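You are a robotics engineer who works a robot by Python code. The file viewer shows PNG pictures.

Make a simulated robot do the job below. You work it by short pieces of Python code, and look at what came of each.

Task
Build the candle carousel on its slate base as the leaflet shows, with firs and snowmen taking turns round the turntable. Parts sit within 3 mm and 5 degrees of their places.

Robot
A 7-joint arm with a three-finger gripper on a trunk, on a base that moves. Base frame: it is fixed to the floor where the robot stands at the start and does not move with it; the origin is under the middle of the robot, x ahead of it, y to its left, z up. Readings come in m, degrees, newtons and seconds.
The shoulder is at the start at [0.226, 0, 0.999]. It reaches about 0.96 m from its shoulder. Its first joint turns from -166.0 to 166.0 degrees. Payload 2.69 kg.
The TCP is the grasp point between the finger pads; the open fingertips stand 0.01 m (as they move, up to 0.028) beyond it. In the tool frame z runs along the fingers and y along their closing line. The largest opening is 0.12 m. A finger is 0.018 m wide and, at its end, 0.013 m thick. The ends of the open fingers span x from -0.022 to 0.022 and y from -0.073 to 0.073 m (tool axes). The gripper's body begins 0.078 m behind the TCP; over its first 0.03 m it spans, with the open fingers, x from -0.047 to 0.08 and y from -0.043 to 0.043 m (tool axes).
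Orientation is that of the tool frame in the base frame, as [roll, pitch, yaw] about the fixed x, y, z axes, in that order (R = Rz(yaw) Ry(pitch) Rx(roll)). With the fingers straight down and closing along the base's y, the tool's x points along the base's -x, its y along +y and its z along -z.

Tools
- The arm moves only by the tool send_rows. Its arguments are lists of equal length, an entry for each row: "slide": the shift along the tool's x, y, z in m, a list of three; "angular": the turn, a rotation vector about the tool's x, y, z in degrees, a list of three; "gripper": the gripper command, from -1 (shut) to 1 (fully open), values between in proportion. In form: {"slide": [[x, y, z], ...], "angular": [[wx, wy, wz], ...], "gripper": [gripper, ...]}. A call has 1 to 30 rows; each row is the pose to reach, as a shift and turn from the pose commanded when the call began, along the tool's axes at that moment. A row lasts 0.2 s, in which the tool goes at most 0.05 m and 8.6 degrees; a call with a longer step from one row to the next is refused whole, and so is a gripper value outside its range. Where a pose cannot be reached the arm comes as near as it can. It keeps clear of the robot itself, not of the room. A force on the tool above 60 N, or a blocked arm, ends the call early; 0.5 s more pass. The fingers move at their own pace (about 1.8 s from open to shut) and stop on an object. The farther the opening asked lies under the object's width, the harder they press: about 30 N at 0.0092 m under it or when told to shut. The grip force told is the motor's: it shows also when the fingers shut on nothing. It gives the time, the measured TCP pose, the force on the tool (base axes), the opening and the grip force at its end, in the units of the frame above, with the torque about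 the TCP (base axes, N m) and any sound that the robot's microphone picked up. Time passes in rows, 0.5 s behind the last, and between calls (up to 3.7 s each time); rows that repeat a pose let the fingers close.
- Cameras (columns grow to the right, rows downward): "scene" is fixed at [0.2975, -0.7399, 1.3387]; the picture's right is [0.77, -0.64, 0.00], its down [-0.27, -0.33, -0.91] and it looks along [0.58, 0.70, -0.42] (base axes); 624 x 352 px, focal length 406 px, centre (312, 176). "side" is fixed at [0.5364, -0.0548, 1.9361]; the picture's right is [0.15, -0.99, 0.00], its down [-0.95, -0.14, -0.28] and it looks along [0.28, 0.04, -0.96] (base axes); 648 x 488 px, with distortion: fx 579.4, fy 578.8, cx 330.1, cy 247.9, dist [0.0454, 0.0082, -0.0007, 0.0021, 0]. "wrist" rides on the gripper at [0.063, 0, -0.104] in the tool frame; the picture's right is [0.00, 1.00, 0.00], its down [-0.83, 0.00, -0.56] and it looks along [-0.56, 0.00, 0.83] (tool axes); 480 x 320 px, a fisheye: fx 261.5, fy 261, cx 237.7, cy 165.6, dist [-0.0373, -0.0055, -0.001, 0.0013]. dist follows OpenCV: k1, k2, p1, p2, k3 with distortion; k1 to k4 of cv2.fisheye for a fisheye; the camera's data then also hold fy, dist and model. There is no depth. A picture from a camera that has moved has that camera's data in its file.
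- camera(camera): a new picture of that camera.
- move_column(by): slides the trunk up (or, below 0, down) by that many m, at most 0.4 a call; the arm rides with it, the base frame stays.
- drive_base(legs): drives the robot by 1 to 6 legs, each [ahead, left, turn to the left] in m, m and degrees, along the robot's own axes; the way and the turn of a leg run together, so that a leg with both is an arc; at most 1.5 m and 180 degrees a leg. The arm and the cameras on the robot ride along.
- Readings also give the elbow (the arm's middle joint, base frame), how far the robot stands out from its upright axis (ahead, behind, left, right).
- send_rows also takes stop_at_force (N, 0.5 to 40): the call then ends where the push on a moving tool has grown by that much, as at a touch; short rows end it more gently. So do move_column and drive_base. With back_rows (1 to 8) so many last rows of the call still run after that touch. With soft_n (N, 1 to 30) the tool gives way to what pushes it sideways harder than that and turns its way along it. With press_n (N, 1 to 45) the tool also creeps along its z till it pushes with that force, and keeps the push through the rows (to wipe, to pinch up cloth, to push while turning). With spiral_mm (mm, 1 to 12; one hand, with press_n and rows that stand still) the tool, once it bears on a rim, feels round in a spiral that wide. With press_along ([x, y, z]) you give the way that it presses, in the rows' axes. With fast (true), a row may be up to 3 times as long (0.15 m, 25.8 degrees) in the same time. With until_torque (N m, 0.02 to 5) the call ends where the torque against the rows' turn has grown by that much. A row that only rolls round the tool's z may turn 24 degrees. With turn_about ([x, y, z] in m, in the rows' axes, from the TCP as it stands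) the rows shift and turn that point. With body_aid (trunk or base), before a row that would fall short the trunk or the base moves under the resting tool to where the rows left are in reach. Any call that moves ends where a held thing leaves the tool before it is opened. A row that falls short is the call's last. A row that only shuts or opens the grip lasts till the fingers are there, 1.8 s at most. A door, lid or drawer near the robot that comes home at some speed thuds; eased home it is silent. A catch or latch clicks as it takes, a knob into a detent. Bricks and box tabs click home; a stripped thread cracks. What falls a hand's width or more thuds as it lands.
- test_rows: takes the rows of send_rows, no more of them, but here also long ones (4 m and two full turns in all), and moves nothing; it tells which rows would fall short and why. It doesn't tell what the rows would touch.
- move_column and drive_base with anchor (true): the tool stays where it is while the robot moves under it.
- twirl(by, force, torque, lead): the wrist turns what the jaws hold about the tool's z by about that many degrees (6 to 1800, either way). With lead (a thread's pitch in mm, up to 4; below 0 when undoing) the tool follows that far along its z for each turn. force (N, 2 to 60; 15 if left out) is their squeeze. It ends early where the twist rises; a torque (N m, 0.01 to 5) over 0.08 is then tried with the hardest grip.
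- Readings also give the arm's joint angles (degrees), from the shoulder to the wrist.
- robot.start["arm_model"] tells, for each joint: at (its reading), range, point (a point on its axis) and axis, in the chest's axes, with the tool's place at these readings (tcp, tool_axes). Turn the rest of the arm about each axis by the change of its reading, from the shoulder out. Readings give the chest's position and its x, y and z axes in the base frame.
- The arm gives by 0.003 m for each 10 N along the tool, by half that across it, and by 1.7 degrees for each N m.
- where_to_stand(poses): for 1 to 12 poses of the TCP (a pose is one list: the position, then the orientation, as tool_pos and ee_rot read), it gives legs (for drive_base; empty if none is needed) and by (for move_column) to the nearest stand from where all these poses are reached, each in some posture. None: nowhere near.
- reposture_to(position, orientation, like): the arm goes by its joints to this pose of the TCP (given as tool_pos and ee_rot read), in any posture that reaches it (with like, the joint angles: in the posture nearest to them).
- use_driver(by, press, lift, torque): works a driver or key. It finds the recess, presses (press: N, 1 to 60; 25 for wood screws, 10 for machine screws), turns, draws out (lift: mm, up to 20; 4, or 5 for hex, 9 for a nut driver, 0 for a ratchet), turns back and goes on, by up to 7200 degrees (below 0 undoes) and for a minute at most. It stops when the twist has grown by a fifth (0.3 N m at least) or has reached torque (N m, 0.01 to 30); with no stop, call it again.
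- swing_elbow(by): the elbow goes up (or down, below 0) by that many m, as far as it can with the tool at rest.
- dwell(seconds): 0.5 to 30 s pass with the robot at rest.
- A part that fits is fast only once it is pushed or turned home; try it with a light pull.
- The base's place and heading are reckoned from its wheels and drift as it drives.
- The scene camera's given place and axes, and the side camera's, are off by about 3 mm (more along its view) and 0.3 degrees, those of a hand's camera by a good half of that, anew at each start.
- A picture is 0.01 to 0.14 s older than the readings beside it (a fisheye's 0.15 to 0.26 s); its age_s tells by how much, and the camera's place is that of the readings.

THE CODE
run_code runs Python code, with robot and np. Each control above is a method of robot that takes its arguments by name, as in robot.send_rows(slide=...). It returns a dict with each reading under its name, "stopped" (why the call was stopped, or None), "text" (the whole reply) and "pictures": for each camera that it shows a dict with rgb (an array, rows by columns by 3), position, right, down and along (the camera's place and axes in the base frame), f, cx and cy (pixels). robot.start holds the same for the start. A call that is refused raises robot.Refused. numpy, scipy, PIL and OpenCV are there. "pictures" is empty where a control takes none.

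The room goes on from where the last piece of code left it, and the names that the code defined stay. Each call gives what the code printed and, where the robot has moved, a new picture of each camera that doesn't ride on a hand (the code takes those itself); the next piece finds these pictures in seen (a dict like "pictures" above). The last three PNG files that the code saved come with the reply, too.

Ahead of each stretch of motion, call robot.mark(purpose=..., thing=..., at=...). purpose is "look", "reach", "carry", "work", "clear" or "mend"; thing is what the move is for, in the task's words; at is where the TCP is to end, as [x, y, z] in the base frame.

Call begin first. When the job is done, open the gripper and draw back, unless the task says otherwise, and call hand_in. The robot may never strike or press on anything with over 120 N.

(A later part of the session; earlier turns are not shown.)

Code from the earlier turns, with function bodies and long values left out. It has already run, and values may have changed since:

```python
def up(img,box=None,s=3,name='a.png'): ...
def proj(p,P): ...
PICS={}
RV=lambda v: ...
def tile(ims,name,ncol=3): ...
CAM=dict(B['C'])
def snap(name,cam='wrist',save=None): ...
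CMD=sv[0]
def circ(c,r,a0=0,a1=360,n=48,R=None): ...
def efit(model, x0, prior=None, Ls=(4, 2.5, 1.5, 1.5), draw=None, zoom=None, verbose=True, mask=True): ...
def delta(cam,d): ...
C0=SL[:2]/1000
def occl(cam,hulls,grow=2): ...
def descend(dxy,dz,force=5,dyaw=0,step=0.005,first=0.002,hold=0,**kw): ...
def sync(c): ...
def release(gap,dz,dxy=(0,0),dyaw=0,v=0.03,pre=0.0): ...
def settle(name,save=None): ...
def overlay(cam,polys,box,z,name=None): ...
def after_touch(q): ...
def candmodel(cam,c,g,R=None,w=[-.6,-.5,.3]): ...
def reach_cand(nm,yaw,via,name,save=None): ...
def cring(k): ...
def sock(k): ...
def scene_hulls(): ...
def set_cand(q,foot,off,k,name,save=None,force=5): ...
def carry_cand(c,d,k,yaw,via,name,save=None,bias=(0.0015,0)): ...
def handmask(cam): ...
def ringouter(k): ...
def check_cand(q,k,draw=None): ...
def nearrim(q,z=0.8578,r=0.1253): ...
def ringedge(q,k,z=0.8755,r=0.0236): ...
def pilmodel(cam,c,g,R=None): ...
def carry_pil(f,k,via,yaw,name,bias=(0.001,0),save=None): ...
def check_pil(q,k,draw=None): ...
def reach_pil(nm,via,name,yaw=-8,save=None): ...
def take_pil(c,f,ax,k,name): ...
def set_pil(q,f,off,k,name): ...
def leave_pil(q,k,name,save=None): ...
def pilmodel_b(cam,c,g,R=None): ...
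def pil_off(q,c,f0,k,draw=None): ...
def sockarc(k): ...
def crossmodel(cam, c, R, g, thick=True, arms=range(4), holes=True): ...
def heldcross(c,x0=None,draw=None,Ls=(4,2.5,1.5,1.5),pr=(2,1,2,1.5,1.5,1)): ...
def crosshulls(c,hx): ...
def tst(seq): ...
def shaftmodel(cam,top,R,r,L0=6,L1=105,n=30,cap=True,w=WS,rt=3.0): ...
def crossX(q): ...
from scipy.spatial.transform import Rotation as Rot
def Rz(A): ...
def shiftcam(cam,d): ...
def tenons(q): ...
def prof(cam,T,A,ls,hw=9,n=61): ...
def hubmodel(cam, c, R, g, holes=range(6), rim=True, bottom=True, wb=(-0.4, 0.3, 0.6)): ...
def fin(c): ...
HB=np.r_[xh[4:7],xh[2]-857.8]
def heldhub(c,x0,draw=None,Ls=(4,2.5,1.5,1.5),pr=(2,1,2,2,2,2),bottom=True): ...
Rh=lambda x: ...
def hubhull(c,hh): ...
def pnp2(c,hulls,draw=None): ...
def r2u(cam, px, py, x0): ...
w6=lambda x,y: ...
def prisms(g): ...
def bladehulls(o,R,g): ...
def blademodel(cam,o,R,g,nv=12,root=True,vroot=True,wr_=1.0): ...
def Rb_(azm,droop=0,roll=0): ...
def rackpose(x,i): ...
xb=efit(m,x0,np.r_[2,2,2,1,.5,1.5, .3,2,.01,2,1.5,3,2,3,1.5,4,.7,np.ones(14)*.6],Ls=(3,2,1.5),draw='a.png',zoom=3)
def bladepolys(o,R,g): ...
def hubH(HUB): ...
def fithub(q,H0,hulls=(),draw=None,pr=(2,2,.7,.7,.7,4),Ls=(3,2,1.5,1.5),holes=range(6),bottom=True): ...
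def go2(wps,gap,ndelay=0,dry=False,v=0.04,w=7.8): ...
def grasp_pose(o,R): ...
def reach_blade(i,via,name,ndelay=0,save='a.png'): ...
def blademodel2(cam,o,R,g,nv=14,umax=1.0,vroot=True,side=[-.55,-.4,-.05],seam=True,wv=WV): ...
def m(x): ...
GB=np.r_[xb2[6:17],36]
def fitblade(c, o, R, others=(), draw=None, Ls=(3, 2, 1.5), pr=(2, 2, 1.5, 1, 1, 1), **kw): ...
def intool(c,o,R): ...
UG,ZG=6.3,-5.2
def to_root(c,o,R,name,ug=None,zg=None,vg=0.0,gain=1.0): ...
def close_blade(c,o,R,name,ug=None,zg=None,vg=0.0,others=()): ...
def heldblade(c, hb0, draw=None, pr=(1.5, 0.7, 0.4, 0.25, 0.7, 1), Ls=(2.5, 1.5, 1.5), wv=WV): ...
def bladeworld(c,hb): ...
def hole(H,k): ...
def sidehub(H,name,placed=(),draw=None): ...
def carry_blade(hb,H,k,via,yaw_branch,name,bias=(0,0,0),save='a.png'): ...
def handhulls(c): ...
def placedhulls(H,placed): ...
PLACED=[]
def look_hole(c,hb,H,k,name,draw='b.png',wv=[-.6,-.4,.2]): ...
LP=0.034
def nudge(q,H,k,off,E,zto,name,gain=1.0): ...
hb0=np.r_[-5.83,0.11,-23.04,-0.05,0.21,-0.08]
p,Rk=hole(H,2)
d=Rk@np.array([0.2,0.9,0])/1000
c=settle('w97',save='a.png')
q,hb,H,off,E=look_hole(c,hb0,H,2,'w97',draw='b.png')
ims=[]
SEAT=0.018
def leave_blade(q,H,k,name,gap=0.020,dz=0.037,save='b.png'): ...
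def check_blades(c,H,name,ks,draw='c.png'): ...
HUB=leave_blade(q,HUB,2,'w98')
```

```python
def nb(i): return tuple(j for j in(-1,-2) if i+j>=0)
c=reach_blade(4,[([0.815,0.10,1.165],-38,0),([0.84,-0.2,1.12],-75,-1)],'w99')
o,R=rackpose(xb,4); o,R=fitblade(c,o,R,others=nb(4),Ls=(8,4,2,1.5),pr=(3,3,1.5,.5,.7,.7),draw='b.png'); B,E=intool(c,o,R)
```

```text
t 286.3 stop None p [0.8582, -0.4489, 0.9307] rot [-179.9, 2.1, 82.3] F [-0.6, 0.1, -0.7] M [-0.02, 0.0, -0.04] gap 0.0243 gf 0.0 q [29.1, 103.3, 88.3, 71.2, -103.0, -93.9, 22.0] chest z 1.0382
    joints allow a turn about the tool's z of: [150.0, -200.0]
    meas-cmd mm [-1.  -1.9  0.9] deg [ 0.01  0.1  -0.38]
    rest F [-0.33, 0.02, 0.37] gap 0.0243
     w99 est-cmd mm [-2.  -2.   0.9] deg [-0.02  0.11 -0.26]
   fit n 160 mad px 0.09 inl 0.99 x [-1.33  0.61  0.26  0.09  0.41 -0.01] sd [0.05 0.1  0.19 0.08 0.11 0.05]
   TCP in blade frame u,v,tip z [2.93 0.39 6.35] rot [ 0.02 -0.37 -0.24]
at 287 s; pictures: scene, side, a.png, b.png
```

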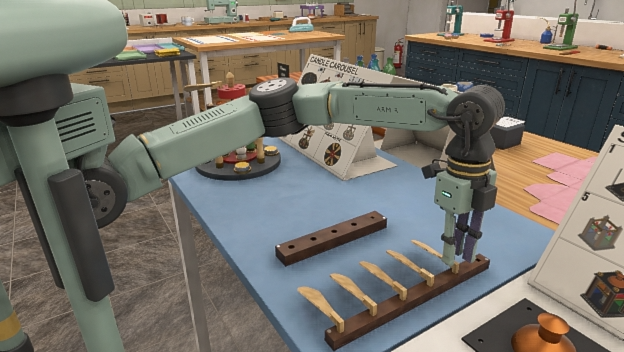

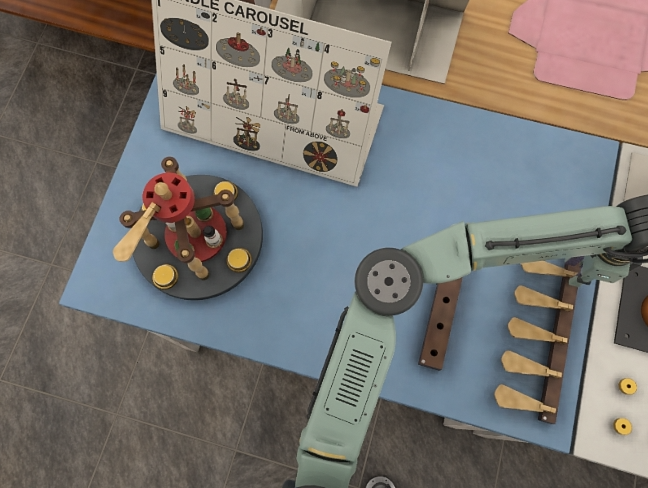

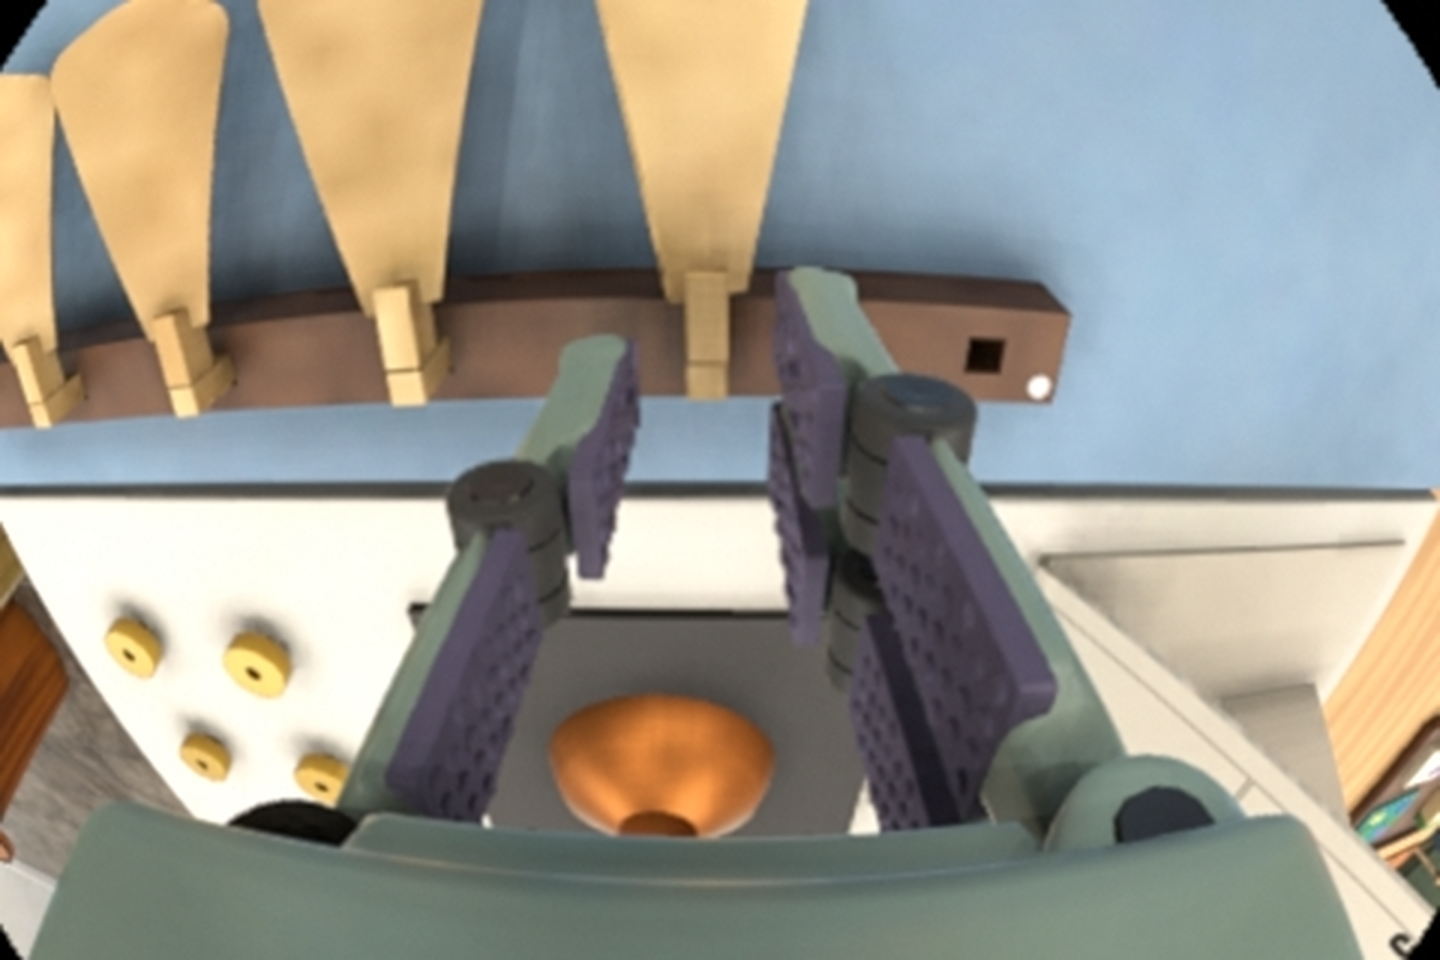

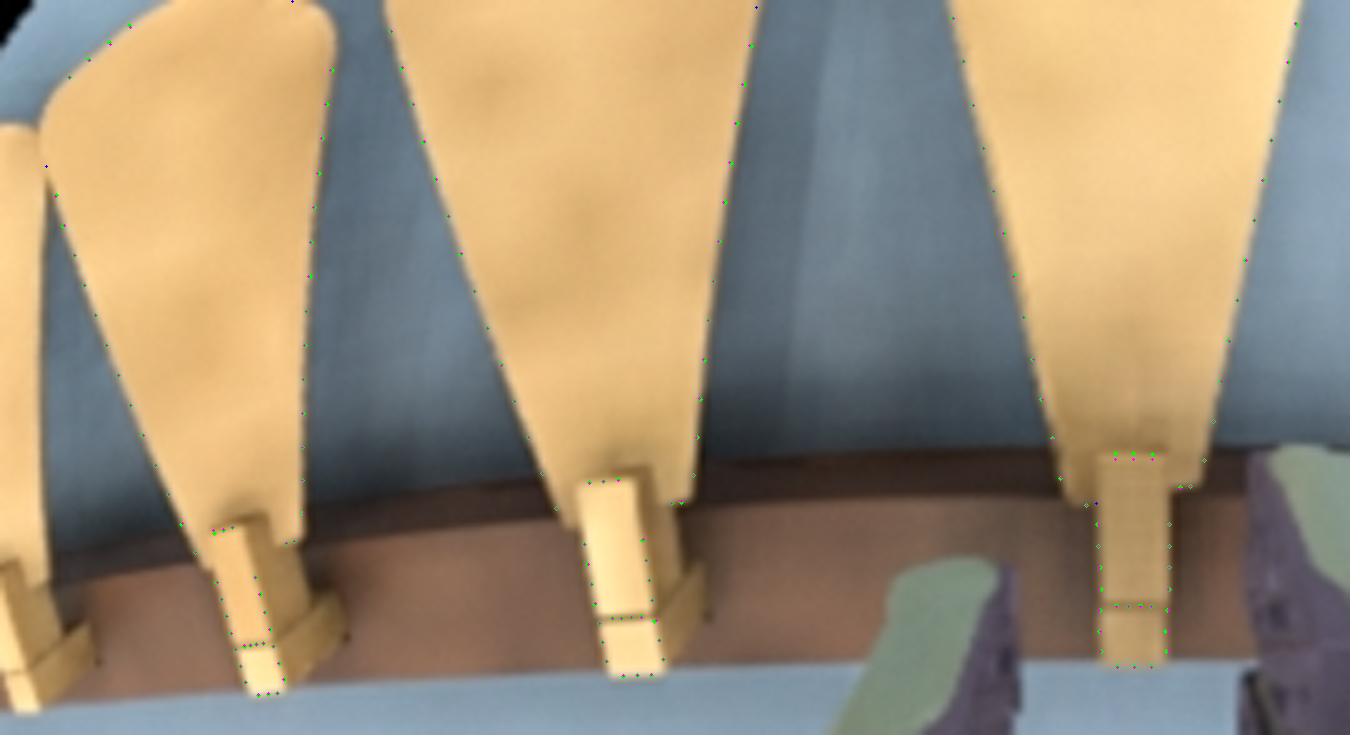

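```python
def pick_blade(c,o,R,i,n,ug=None,lead=0.8):
    u=UG if ug is None else ug; B,E=intool(c,o,R)
    c=to_root(c,o,R,'w%d'%n,ug=u+lead*np.clip(u-B[0],-1,1))
    o,R=fitblade(c,o,R,others=nb(i),pr=(2,2,1,.5,.5,.5)); Bp,Ep=intool(c,o,R)
    c,o,R=close_blade(c,o,R,'w%d'%(n+1),ug=u); B,E=intool(c,o,R)
    hb=heldblade(c,np.r_[-B[0],0.1,-B[2],0,-Ep[1],0],pr=(1,.7,.25,.15,.2,1)); sync(c); return c,hb
c,hb=pick_blade(c,o,R,4,100)
Hs=sidehub(HUB,'sd7',PLACED); print(Hs-HUB)
```

```text
TCP in blade frame u,v,tip z [2.93 0.39 6.35] rot [ 0.02 -0.37 -0.24]
   TCP in blade frame u,v,tip z [2.93 0.39 6.35] rot [ 0.02 -0.37 -0.24]
t 287.9 stop None p [0.8595, -0.4451, 0.9202] rot [-180.0, 2.2, 82.9] F [-0.5, 0.1, 0.3] M [0.02, 0.0, 0.0] gap 0.0243 gf 0.1 q [28.2, 102.4, 88.6, 72.6, -102.2, -93.0, 21.0] chest z 1.0382
    joints allow a turn about the tool's z of: [150.0, -200.0]
    meas-cmd mm [1.4 0.3 1.2] deg [-0.1   0.01 -0.02]
    rest F [0.16, 0.12, 0.36] gap 0.0243
     w100 est-cmd mm [0.2 0.4 0.7] deg [-0.08  0.11 -0.05]
   fit n 166 mad px 0.13 inl 0.96 x [ 0.59  0.2   0.05  0.06 -0.01 -0.17] sd [0.05 0.1  0.16 0.07 0.1  0.04]
   TCP in blade frame u,v,tip z [ 7.2   0.49 -4.57] rot [-0.06 -0.31  0.38]
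   TCP in blade frame u,v,tip z [ 7.2   0.49 -4.57] rot [-0.06 -0.31  0.38]
t 290.1 stop None p [0.8579, -0.4469, 0.919] rot [-180.0, 2.0, 82.9] F [-0.7, -0.5, 1.0] M [-0.03, 0.0, -0.02] gap 0.0079 gf 30.0 q [28.6, 102.2, 88.7, 72.3, -102.1, -93.0, 21.1] chest z 1.0382
    mean force: [0.16, 0.18, -0.31] | joints allow a turn about the tool's z of: [150.0, -200.0]
    meas-cmd mm [-0.7 -0.9 -0.1] deg [ 0.09 -0.01 -0.02]
     w101 est-cmd mm [-0.9 -0.8 -0.4] deg [0.05 0.05 0.07]
   fit n 31 mad px 0.06 inl 0.97 x [-0.7  -0.18 -0.15  0.08 -0.81  0.4 ] sd [0.14 0.26 0.46 0.64 0.66 0.13]
   TCP in blade frame u,v,tip z [ 5.96  0.09 -5.6 ] rot [-0.19  0.37  0.11]
   TCP in blade frame u,v,tip z [ 5.96  0.09 -5.6 ] rot [-0.19  0.37  0.11]
   fit n 27 mad px 0.11 inl 0.96 x [ -5.66   0.02 -22.41  -0.09   0.13  -0.08] sd [0.17 0.11 0.24 0.14 0.18 0.12]
   fit n 119 mad px 0.08 inl 0.99 x [ 834.48  257.64 1083.23   -0.35   -0.49   37.69] sd [0.09 0.09 0.1  0.1  0.1  0.24]
[-0.0776 -0.0762 -0.0042 -0.0324 -0.0204  0.0181]
at 290 s; pictures: scene, side, b.png, a.png
```

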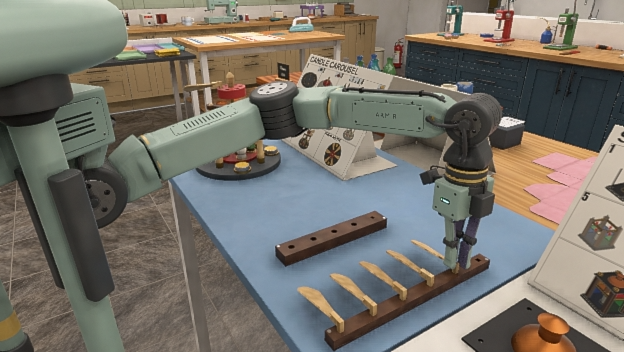

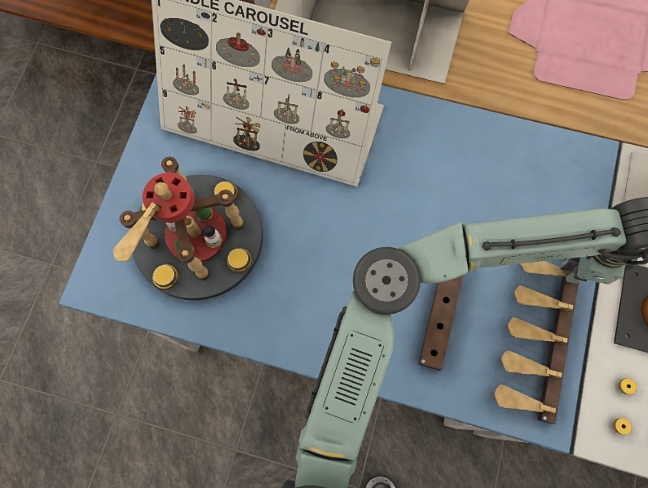

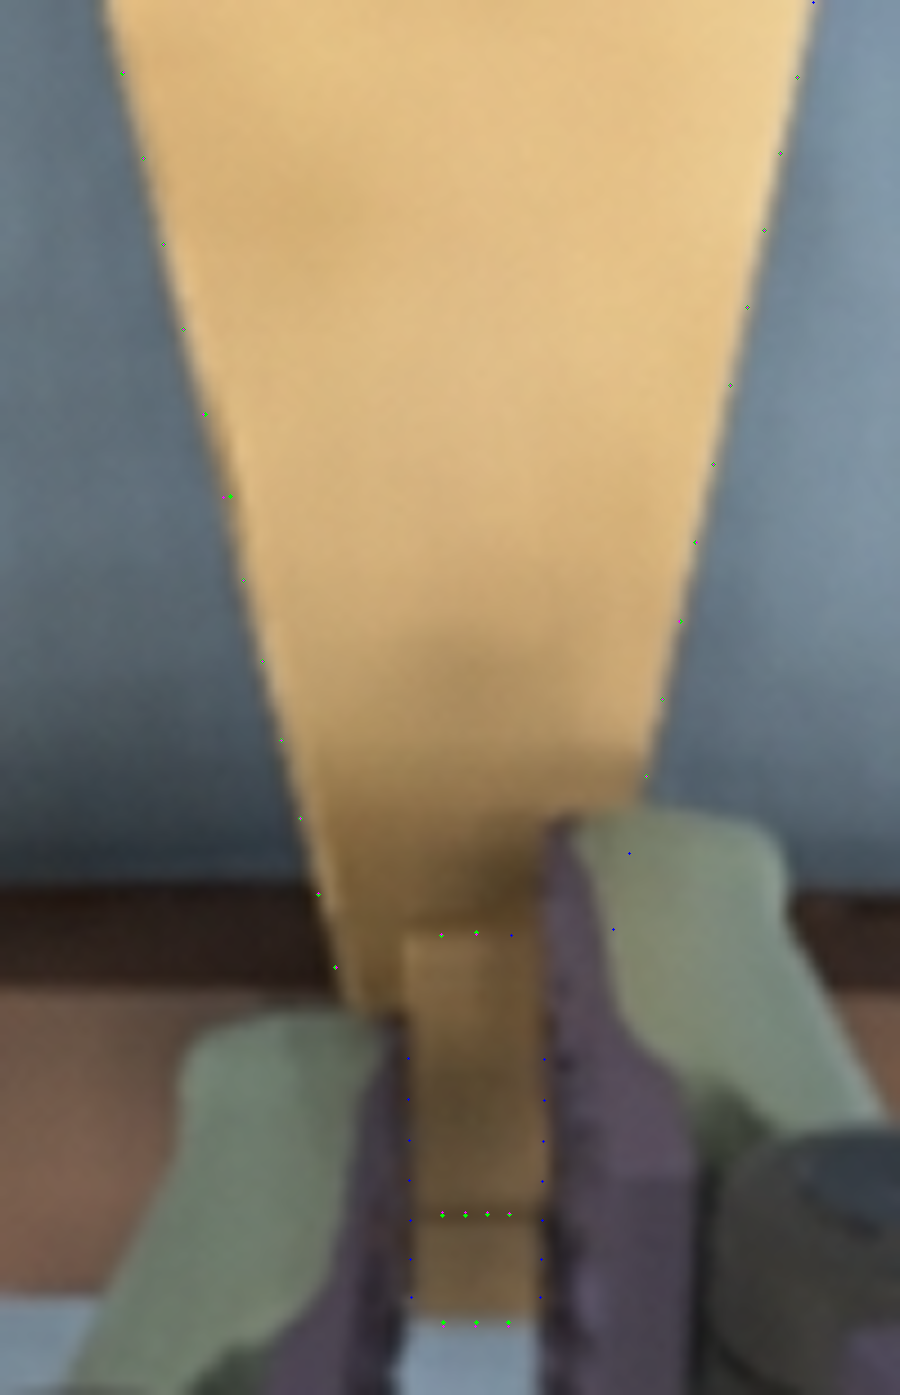

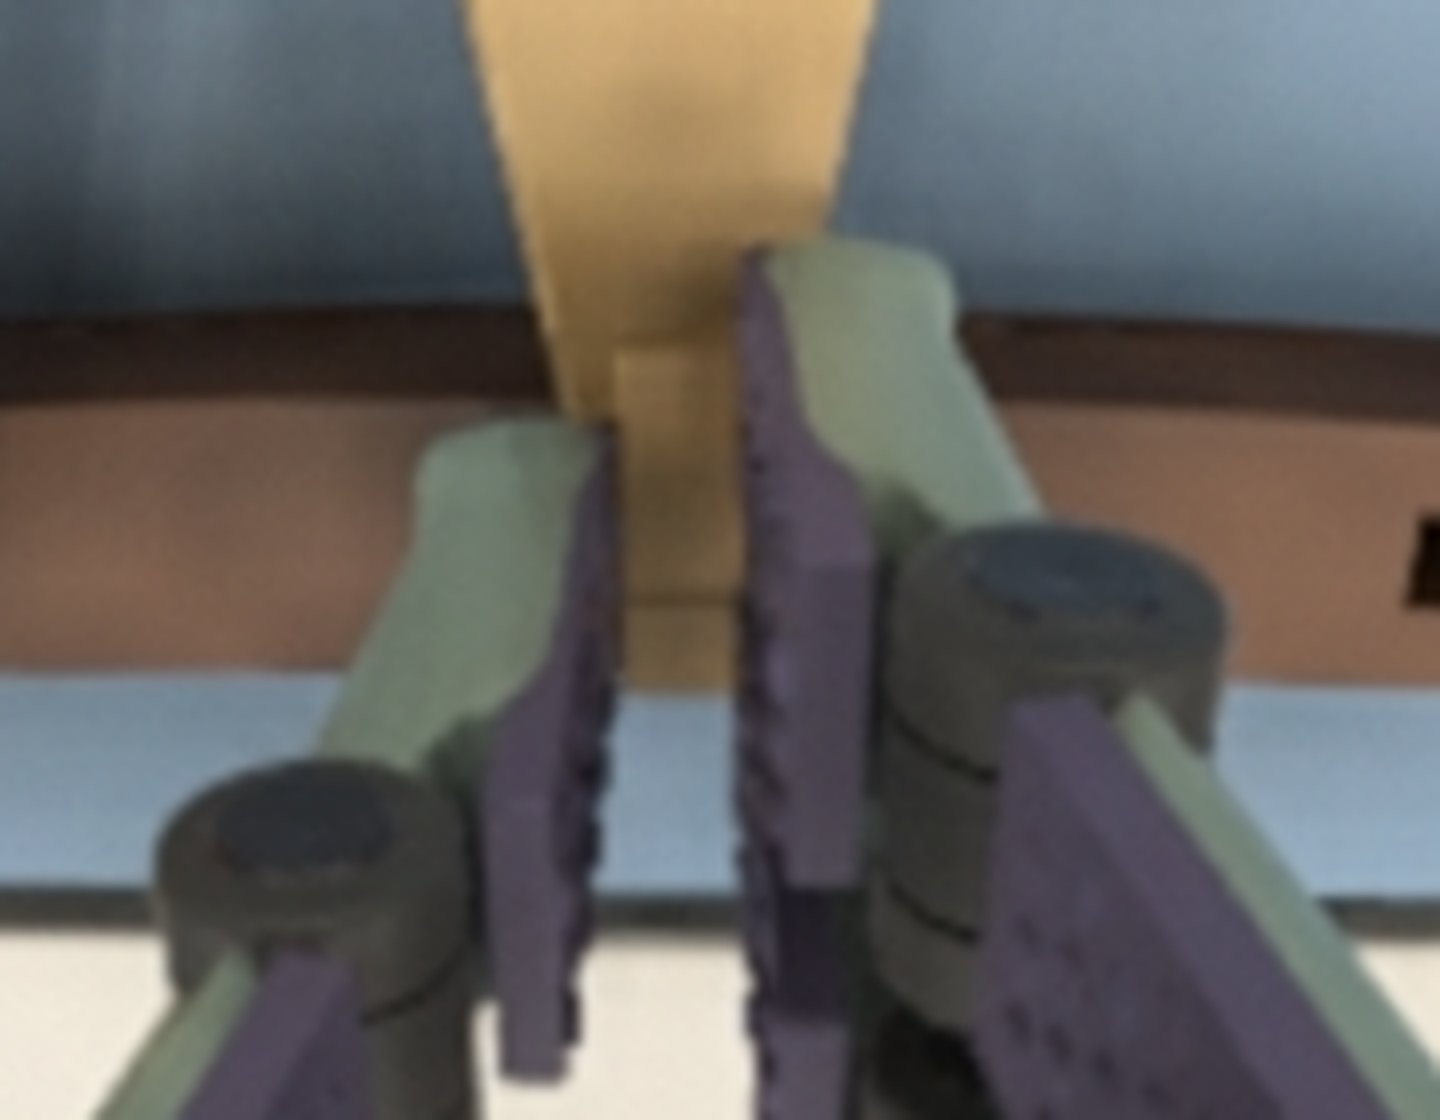

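```python
def outb(H,k,u=0.001,z=0.003): return -(hole(H,k)[1][:,0]*u+[0,0,z])
def look_hole2(c,hb,H,k,name,draw='b.png'):
    h2=heldblade(c,hb,wv=[-.6,-.4,.2],pr=(1,.5,.15,.15,.2,1)); 
    if np.abs(h2-hb).max()>0.6: print('   !! blade moved in the hand',np.round(h2-hb,2))
    bh=bladehulls(*bladeworld(c,hb),GB); ph=placedhulls(H,PLACED)
    q=pnp2(c,hubH(H)+bh+ph)
    sd=shiftcam(snap('s'+name,'side'),[0.29,0.34])
    a=dict(q); a['occ']=occl(q,fin(H[:3]/1000)+bladehulls(*bladeworld(q,hb),GB)+ph,2); sd['occ']=occl(sd,fin(H[:3]/1000)+bladehulls(*bladeworld(q,hb),GB)+ph+handhulls(q),1)
    def m(x):
        qa=delta(a,np.r_[x[6:9],0,0,0]); return hubmodel(qa,x[:3]/1000,Rh(x),HB,wb=(-.3,.5,.5),bottom=False)+hubmodel(sd,x[:3]/1000,Rh(x),HB,wb=(-.3,.5,.5),bottom=False)
    x=efit(m,np.r_[H,0,0,0],np.array([.7,.7,.2,.2,.2,1.5,.6,.6,.4]),Ls=(3,2,1.5,1.2),draw=draw)
    q=delta(q,np.r_[x[6:9],0,0,0]); CAM[name]=q; H=x[:6]
    o,R=bladeworld(q,hb); p,Rk=hole(H,k); off=Rk.T@(o-R[:,2]*LP-p)*1000; E=np.degrees(Rot.from_matrix(Rk.T@R).as_rotvec())
    print('   hub off',np.round(H[:2]-C0*1000,2),'phase',round(H[5],2),'| peg off u,v,z',np.round(off,2),'rot',np.round(E,2),'root above hub',round((Rk.T@(o-p))[2]*1000,2))
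    return q,H,off,E
c=carry_blade(hb,HUB,1,[([0.862,-0.32,1.06],-94),([0.875,0.0,1.155],-88),([0.882,0.21,1.16],None),([0.866,0.282,1.16],None)],-83,'w102',bias=outb(HUB,1))
q,H,off,E=look_hole2(c,hb,HUB,1,'w102')
```

```text
[0.8302 0.2902 1.1465] -82.25237377885682 0.13286604811073724 25
t 295.4 stop None p [0.8335, 0.2912, 1.1473] rot [179.9, -0.1, 97.9] F [1.0, 0.1, -0.1] M [0.01, 0.0, 0.01] gap 0.0079 gf 29.7 q [-47.6, 120.9, 78.6, 61.2, -113.5, -113.3, 86.0] chest z 1.0372
    joints allow a turn about the tool's z of: [80.0, -260.0]
    meas-cmd mm [3.3 1.  0.8] deg [-0.02 -0.1   0.15]
    rest F [0.29, -0.35, 0.07] gap 0.0079
     w102 est-cmd mm [4.  1.1 1.1] deg [0.06 0.03 0.17]
   fit n 26 mad px 0.1 inl 1.0 x [ -5.79  -0.1  -22.37  -0.15   0.05   0.15] sd [0.12 0.11 0.15 0.14 0.18 0.13]
   fit n 71 mad px 0.1 inl 0.99 x [ 1.35  1.04 -0.07 -0.04 -0.08 -0.04] sd [0.18 0.19 0.16 0.06 0.05 0.05]
   true-cmd mm [5.38 2.12 0.99]
   fit n 108 mad px 0.09 inl 0.99 x [ 834.52  257.62 1083.25   -0.36   -0.55   37.75   -0.36    0.27   -0.09] sd [0.11 0.11 0.19 0.19 0.19 0.25 0.25 0.37 0.36]
   hub off [-1.6  1.1] phase 37.75 | peg off u,v,z [ 2.73 -5.57  7.88] rot [ 0.36 -0.45  0.05] root above hub 41.88
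at 296 s; pictures: scene, side, a.png, b.png
```

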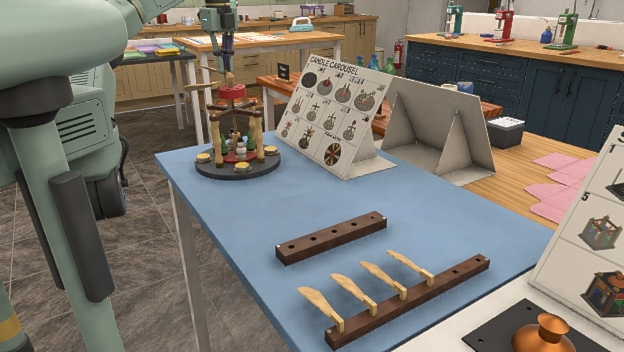

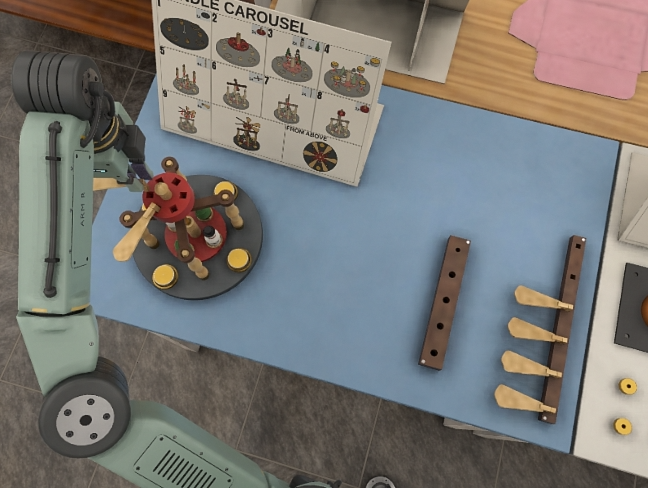

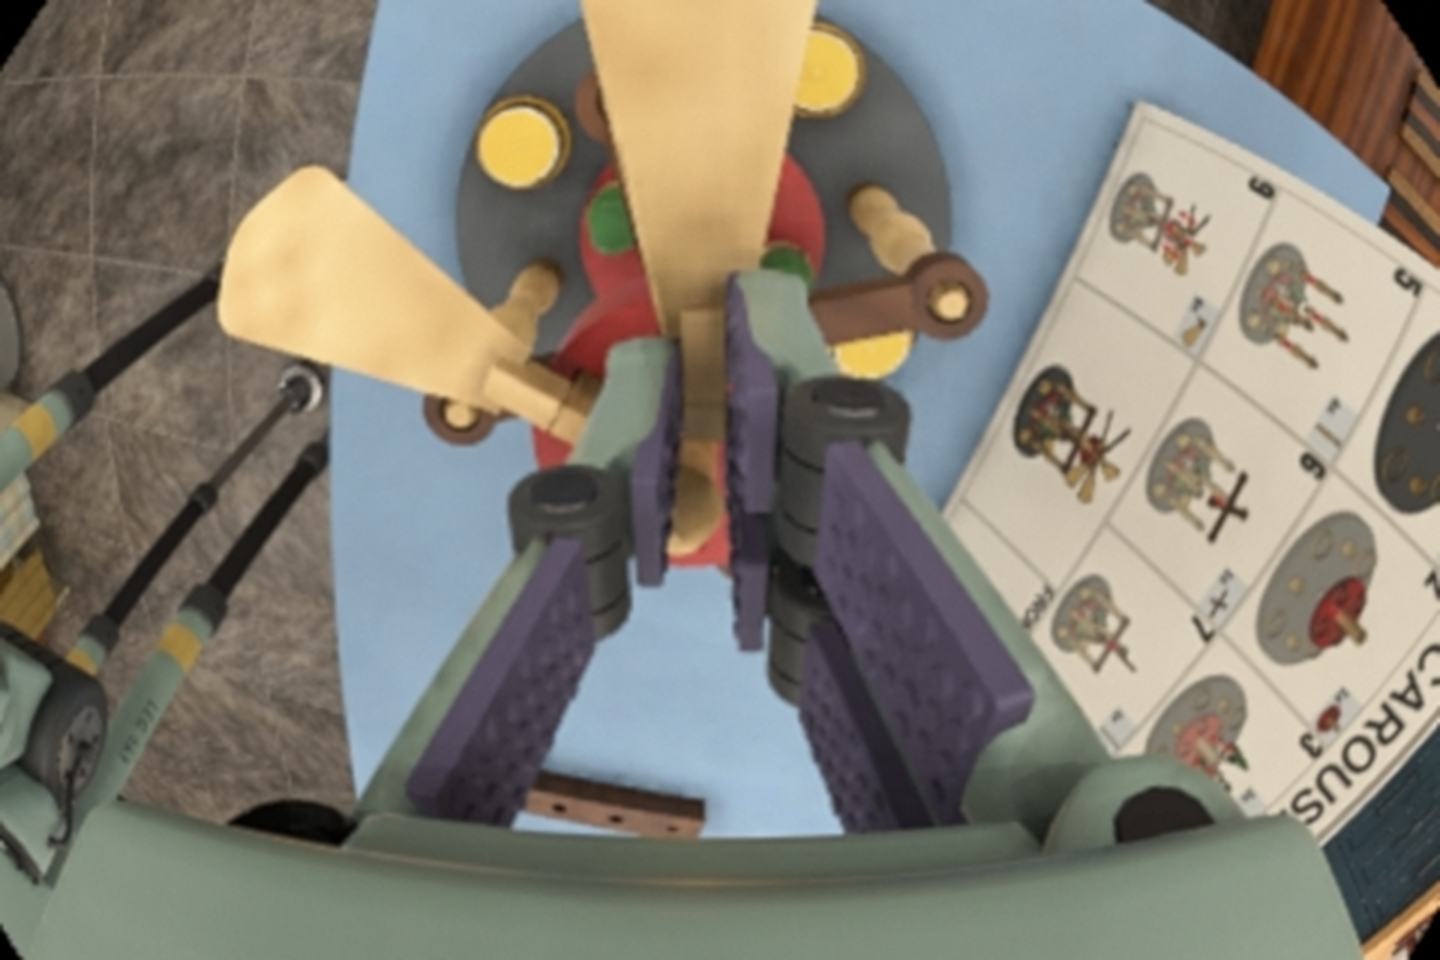

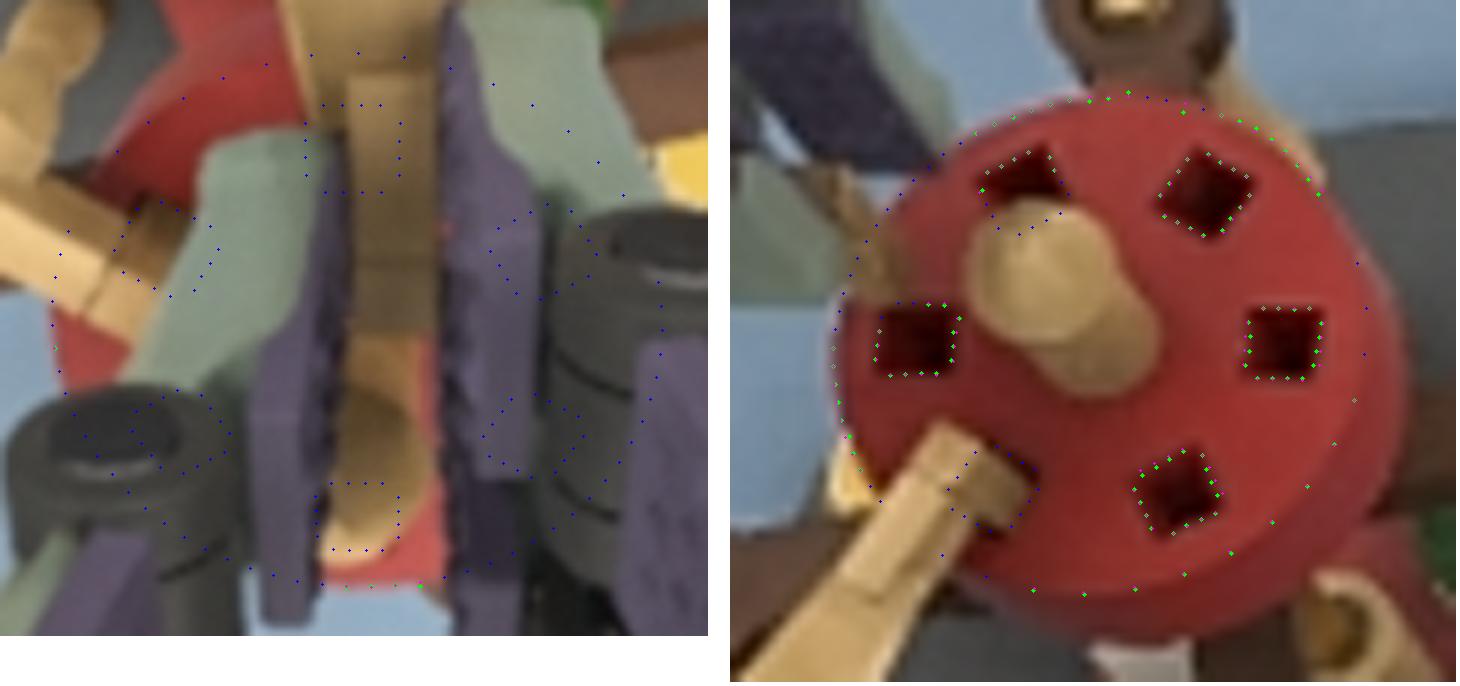

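```python
c=nudge(q,H,1,off,E,2.5,'w103'); q,H,off,E=look_hole2(c,hb,H,1,'w103')
```

```text
t 296.8 stop None p [0.8288, 0.2872, 1.1417] rot [-180.0, -0.3, 97.8] F [-0.7, 0.5, 0.0] M [-0.01, 0.01, 0.05] gap 0.0079 gf 30.5 q [-49.3, 120.5, 77.7, 64.4, -114.0, -112.6, 84.4] chest z 1.0372
    joints allow a turn about the tool's z of: [80.0, -250.0]
    meas-cmd mm [-1.3 -1.9 -0.3] deg [0.17 0.02 0.1 ]
    rest F [0.07, -0.07, 0.43] gap 0.0079
     w103 est-cmd mm [-1.3 -2.   0.1] deg [0.08 0.03 0.17]
   fit n 23 mad px 0.13 inl 1.0 x [ -5.8   -0.04 -22.36  -0.16   0.04   0.09] sd [0.17 0.12 0.15 0.14 0.19 0.13]
   fit n 70 mad px 0.12 inl 0.97 x [ 1.2   0.88 -0.04 -0.03 -0.08 -0.03] sd [0.18 0.18 0.16 0.06 0.05 0.05]
   true-cmd mm [-0.14 -1.11  0.06]
   fit n 89 mad px 0.1 inl 0.98 x [ 834.46  257.59 1083.24   -0.41   -0.61   37.86   -0.26    0.15   -0.04] sd [0.12 0.12 0.19 0.19 0.19 0.3  0.21 0.36 0.36]
   hub off [-1.67  1.07] phase 37.86 | peg off u,v,z [-0.86  0.4   2.54] rot [ 0.41 -0.53 -0.09] root above hub 36.54
at 297 s; pictures: scene, side, b.png
```

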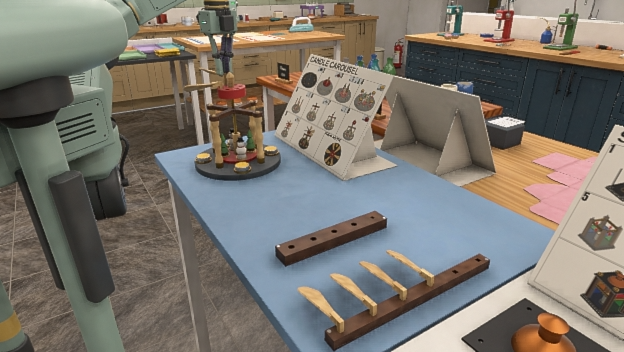

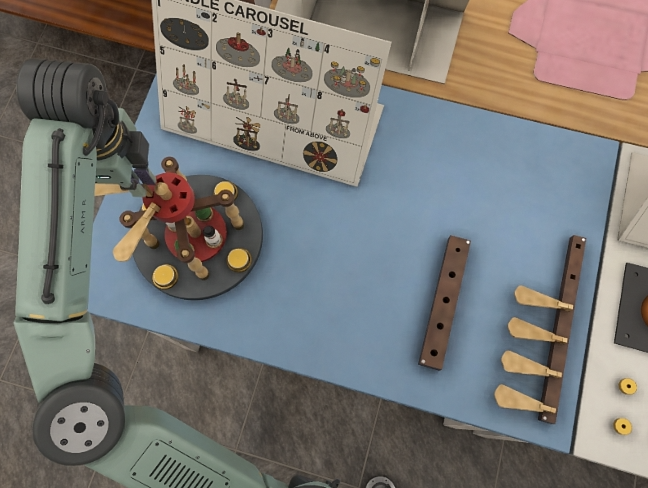

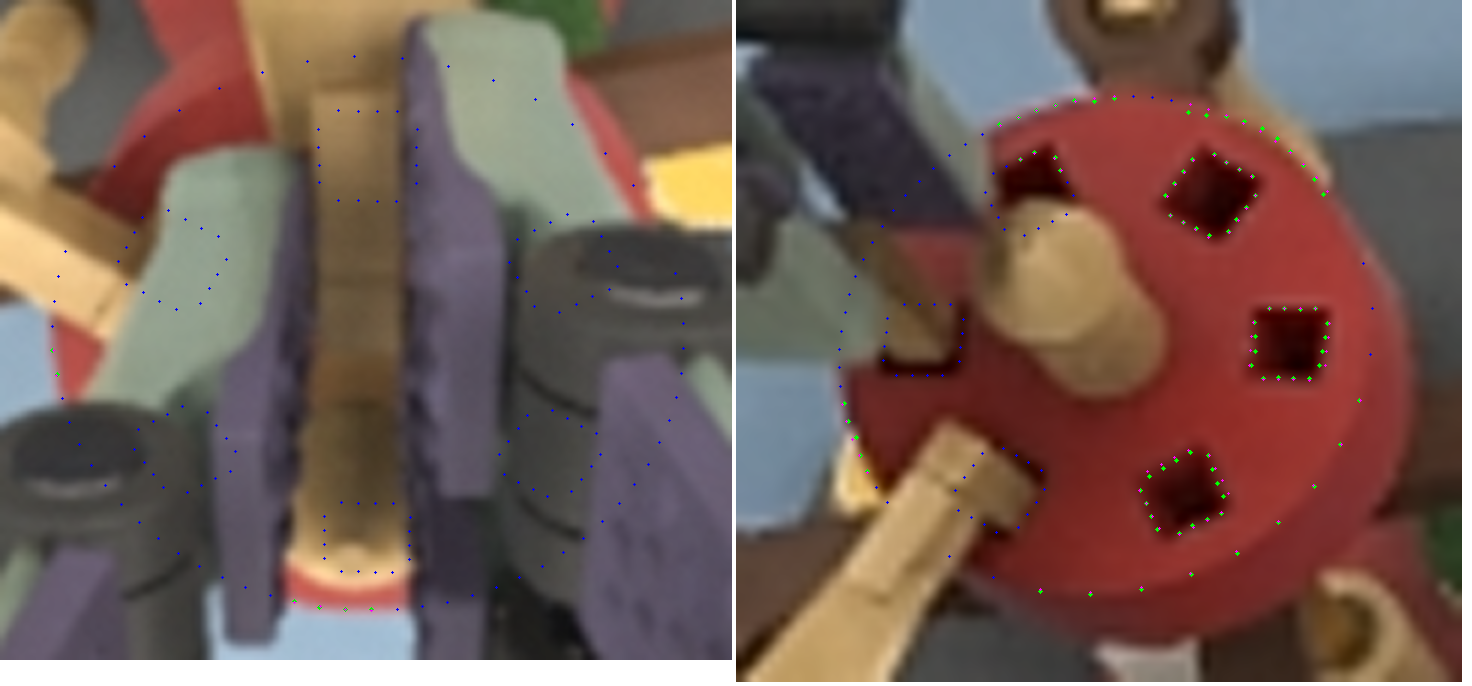

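```python
def seat_blade(q,hb,H,k,off,name,gain=0.9):
    p,Rk=hole(H,k); sync(q); d=Rk@np.array([-off[0]*gain,-off[1]*gain,0])/1000
    descend(d[:2],(off[2]+16+4)/1000,force=3,step=0.002,first=0.0005)
    c=snap(name); q,H,off,E=look_hole2(c,hb,H,k,name,draw=None); return off[2]<-15.0,q,H,off
ok,q,H,off=seat_blade(q,hb,H,1,off,'w104'); print(ok)
if ok: HUB=leave_blade(q,H,1,'w105')
```

```text
t 299.1 stop stopped in row 6: the force on the tool changed by as much as was asked; the commanded pose now lies on the row's line, as far along as the tool got p [0.8301, 0.2879, 1.1355] rot [-180.0, -0.2, 97.8] F [0.0, 0.0, -0.3] M [-0.05, -0.03, -0.02] gap 0.0079 gf 29.5 q [-49.6, 119.7, 77.5, 65.3, -113.5, -112.2, 84.1] chest z 1.0372
    joints allow a turn about the tool's z of: [80.0, -250.0] | stopped in row 6: the force on the tool changed by as much as was asked; the commanded pose now lies on the row's line, as far along as the tool got
    meas-cmd mm [ 0.1 -1.  16.1] deg [0.07 0.01 0.1 ]
     w104 est-cmd mm [-0.4 -1.  -0.3] deg [0.08 0.02 0.16]
   fit n 26 mad px 0.18 inl 1.0 x [ -5.62  -0.   -22.39  -0.18  -0.05   0.07] sd [0.12 0.12 0.15 0.14 0.19 0.14]
   fit n 70 mad px 0.1 inl 0.96 x [ 0.73  1.72 -0.43 -0.06 -0.01 -0.01] sd [0.18 0.18 0.16 0.06 0.05 0.05]
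   true-cmd mm [ 0.31  0.71 -0.7 ]
   fit n 84 mad px 0.1 inl 0.96 x [ 834.44  257.73 1083.29   -0.43   -0.75   37.79    0.56   -0.09   -0.06] sd [0.13 0.13 0.19 0.19 0.19 0.3  0.47 0.39 0.36]
   hub off [-1.69  1.2 ] phase 37.79 | peg off u,v,z [ 0.31 -0.74 -4.74] rot [ 0.6  -0.54 -0.01] root above hub 29.26
False
at 299 s; pictures: scene, side
```

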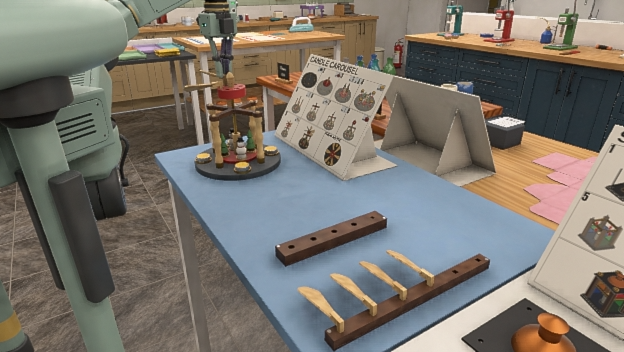

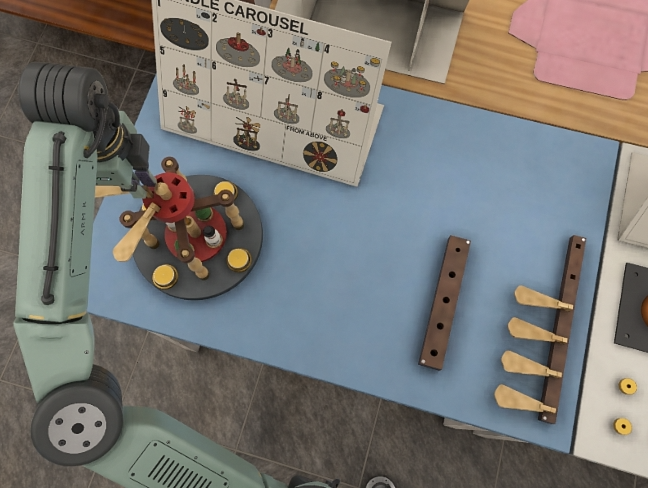

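```python
c=settle('w105'); q,H,off,E=look_hole2(c,hb,H,1,'w105',draw=None)
o,R=bladeworld(q,hb); g=GB.copy(); g[11]=34; t,Rt=q['true']
fp=t+np.array([[-.004,.004,.028],[-.022,.004,.028],[-.022,.017,.028],[-.004,.017,.028],[-.004,.004,.028]])@Rt.T
cap=H[:3]/1000+Rh(H)[:,2]*0.0275; print('finger corner to axis',np.linalg.norm((fp[1]-cap)[:2])*1000,'below rim',(cap-fp[1])[2]*1000)
sd=shiftcam(CAM['sw105'],[0.29,0.34]); u=proj(sd,H[:3]/1000)[0].astype(int); b=(u[0]-36,u[1]-30,u[0]+18,u[1]+24)
P=bladepolys(o,R,g)[:10]+[fp,circ(cap,0.0105)[0]]
tile([overlay(sd,[],b,14),overlay(sd,P,b,14)],'a.png',2)
tile([overlay(q,[],(195,95,275,215),9),overlay(q,P,(195,95,275,215),9)],'b.png',2)
sc=snap('sc9','scene'); up(PICS['sc9']['rgb'],(200,50,260,110),20,'c.png')
```

```text
rest F [0.32, 0.08, 0.19] gap 0.0079
     w105 est-cmd mm [-1.7 -0.5  0.9] deg [0.   0.02 0.22]
   fit n 26 mad px 0.17 inl 1.0 x [ -5.62  -0.   -22.39  -0.18  -0.04   0.06] sd [0.13 0.12 0.15 0.14 0.19 0.13]
   fit n 70 mad px 0.07 inl 0.99 x [ 1.73  1.2  -1.1  -0.01 -0.06 -0.02] sd [0.18 0.18 0.15 0.06 0.05 0.05]
   true-cmd mm [ 0.06  0.67 -0.25]
   fit n 80 mad px 0.09 inl 1.0 x [ 834.48  257.7  1083.33   -0.44   -0.85   37.78    0.01    0.24   -0.09] sd [0.13 0.13 0.19 0.19 0.19 0.31 0.6  0.4  0.36]
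   hub off [-1.65  1.17] phase 37.78 | peg off u,v,z [ 0.71  0.01 -4.32] rot [ 0.66 -0.53  0.04] root above hub 29.67
finger corner to axis 11.134399538099904 below rim 3.7016818966875142
at 300 s; pictures: scene, side, a.png, b.png, c.png
```

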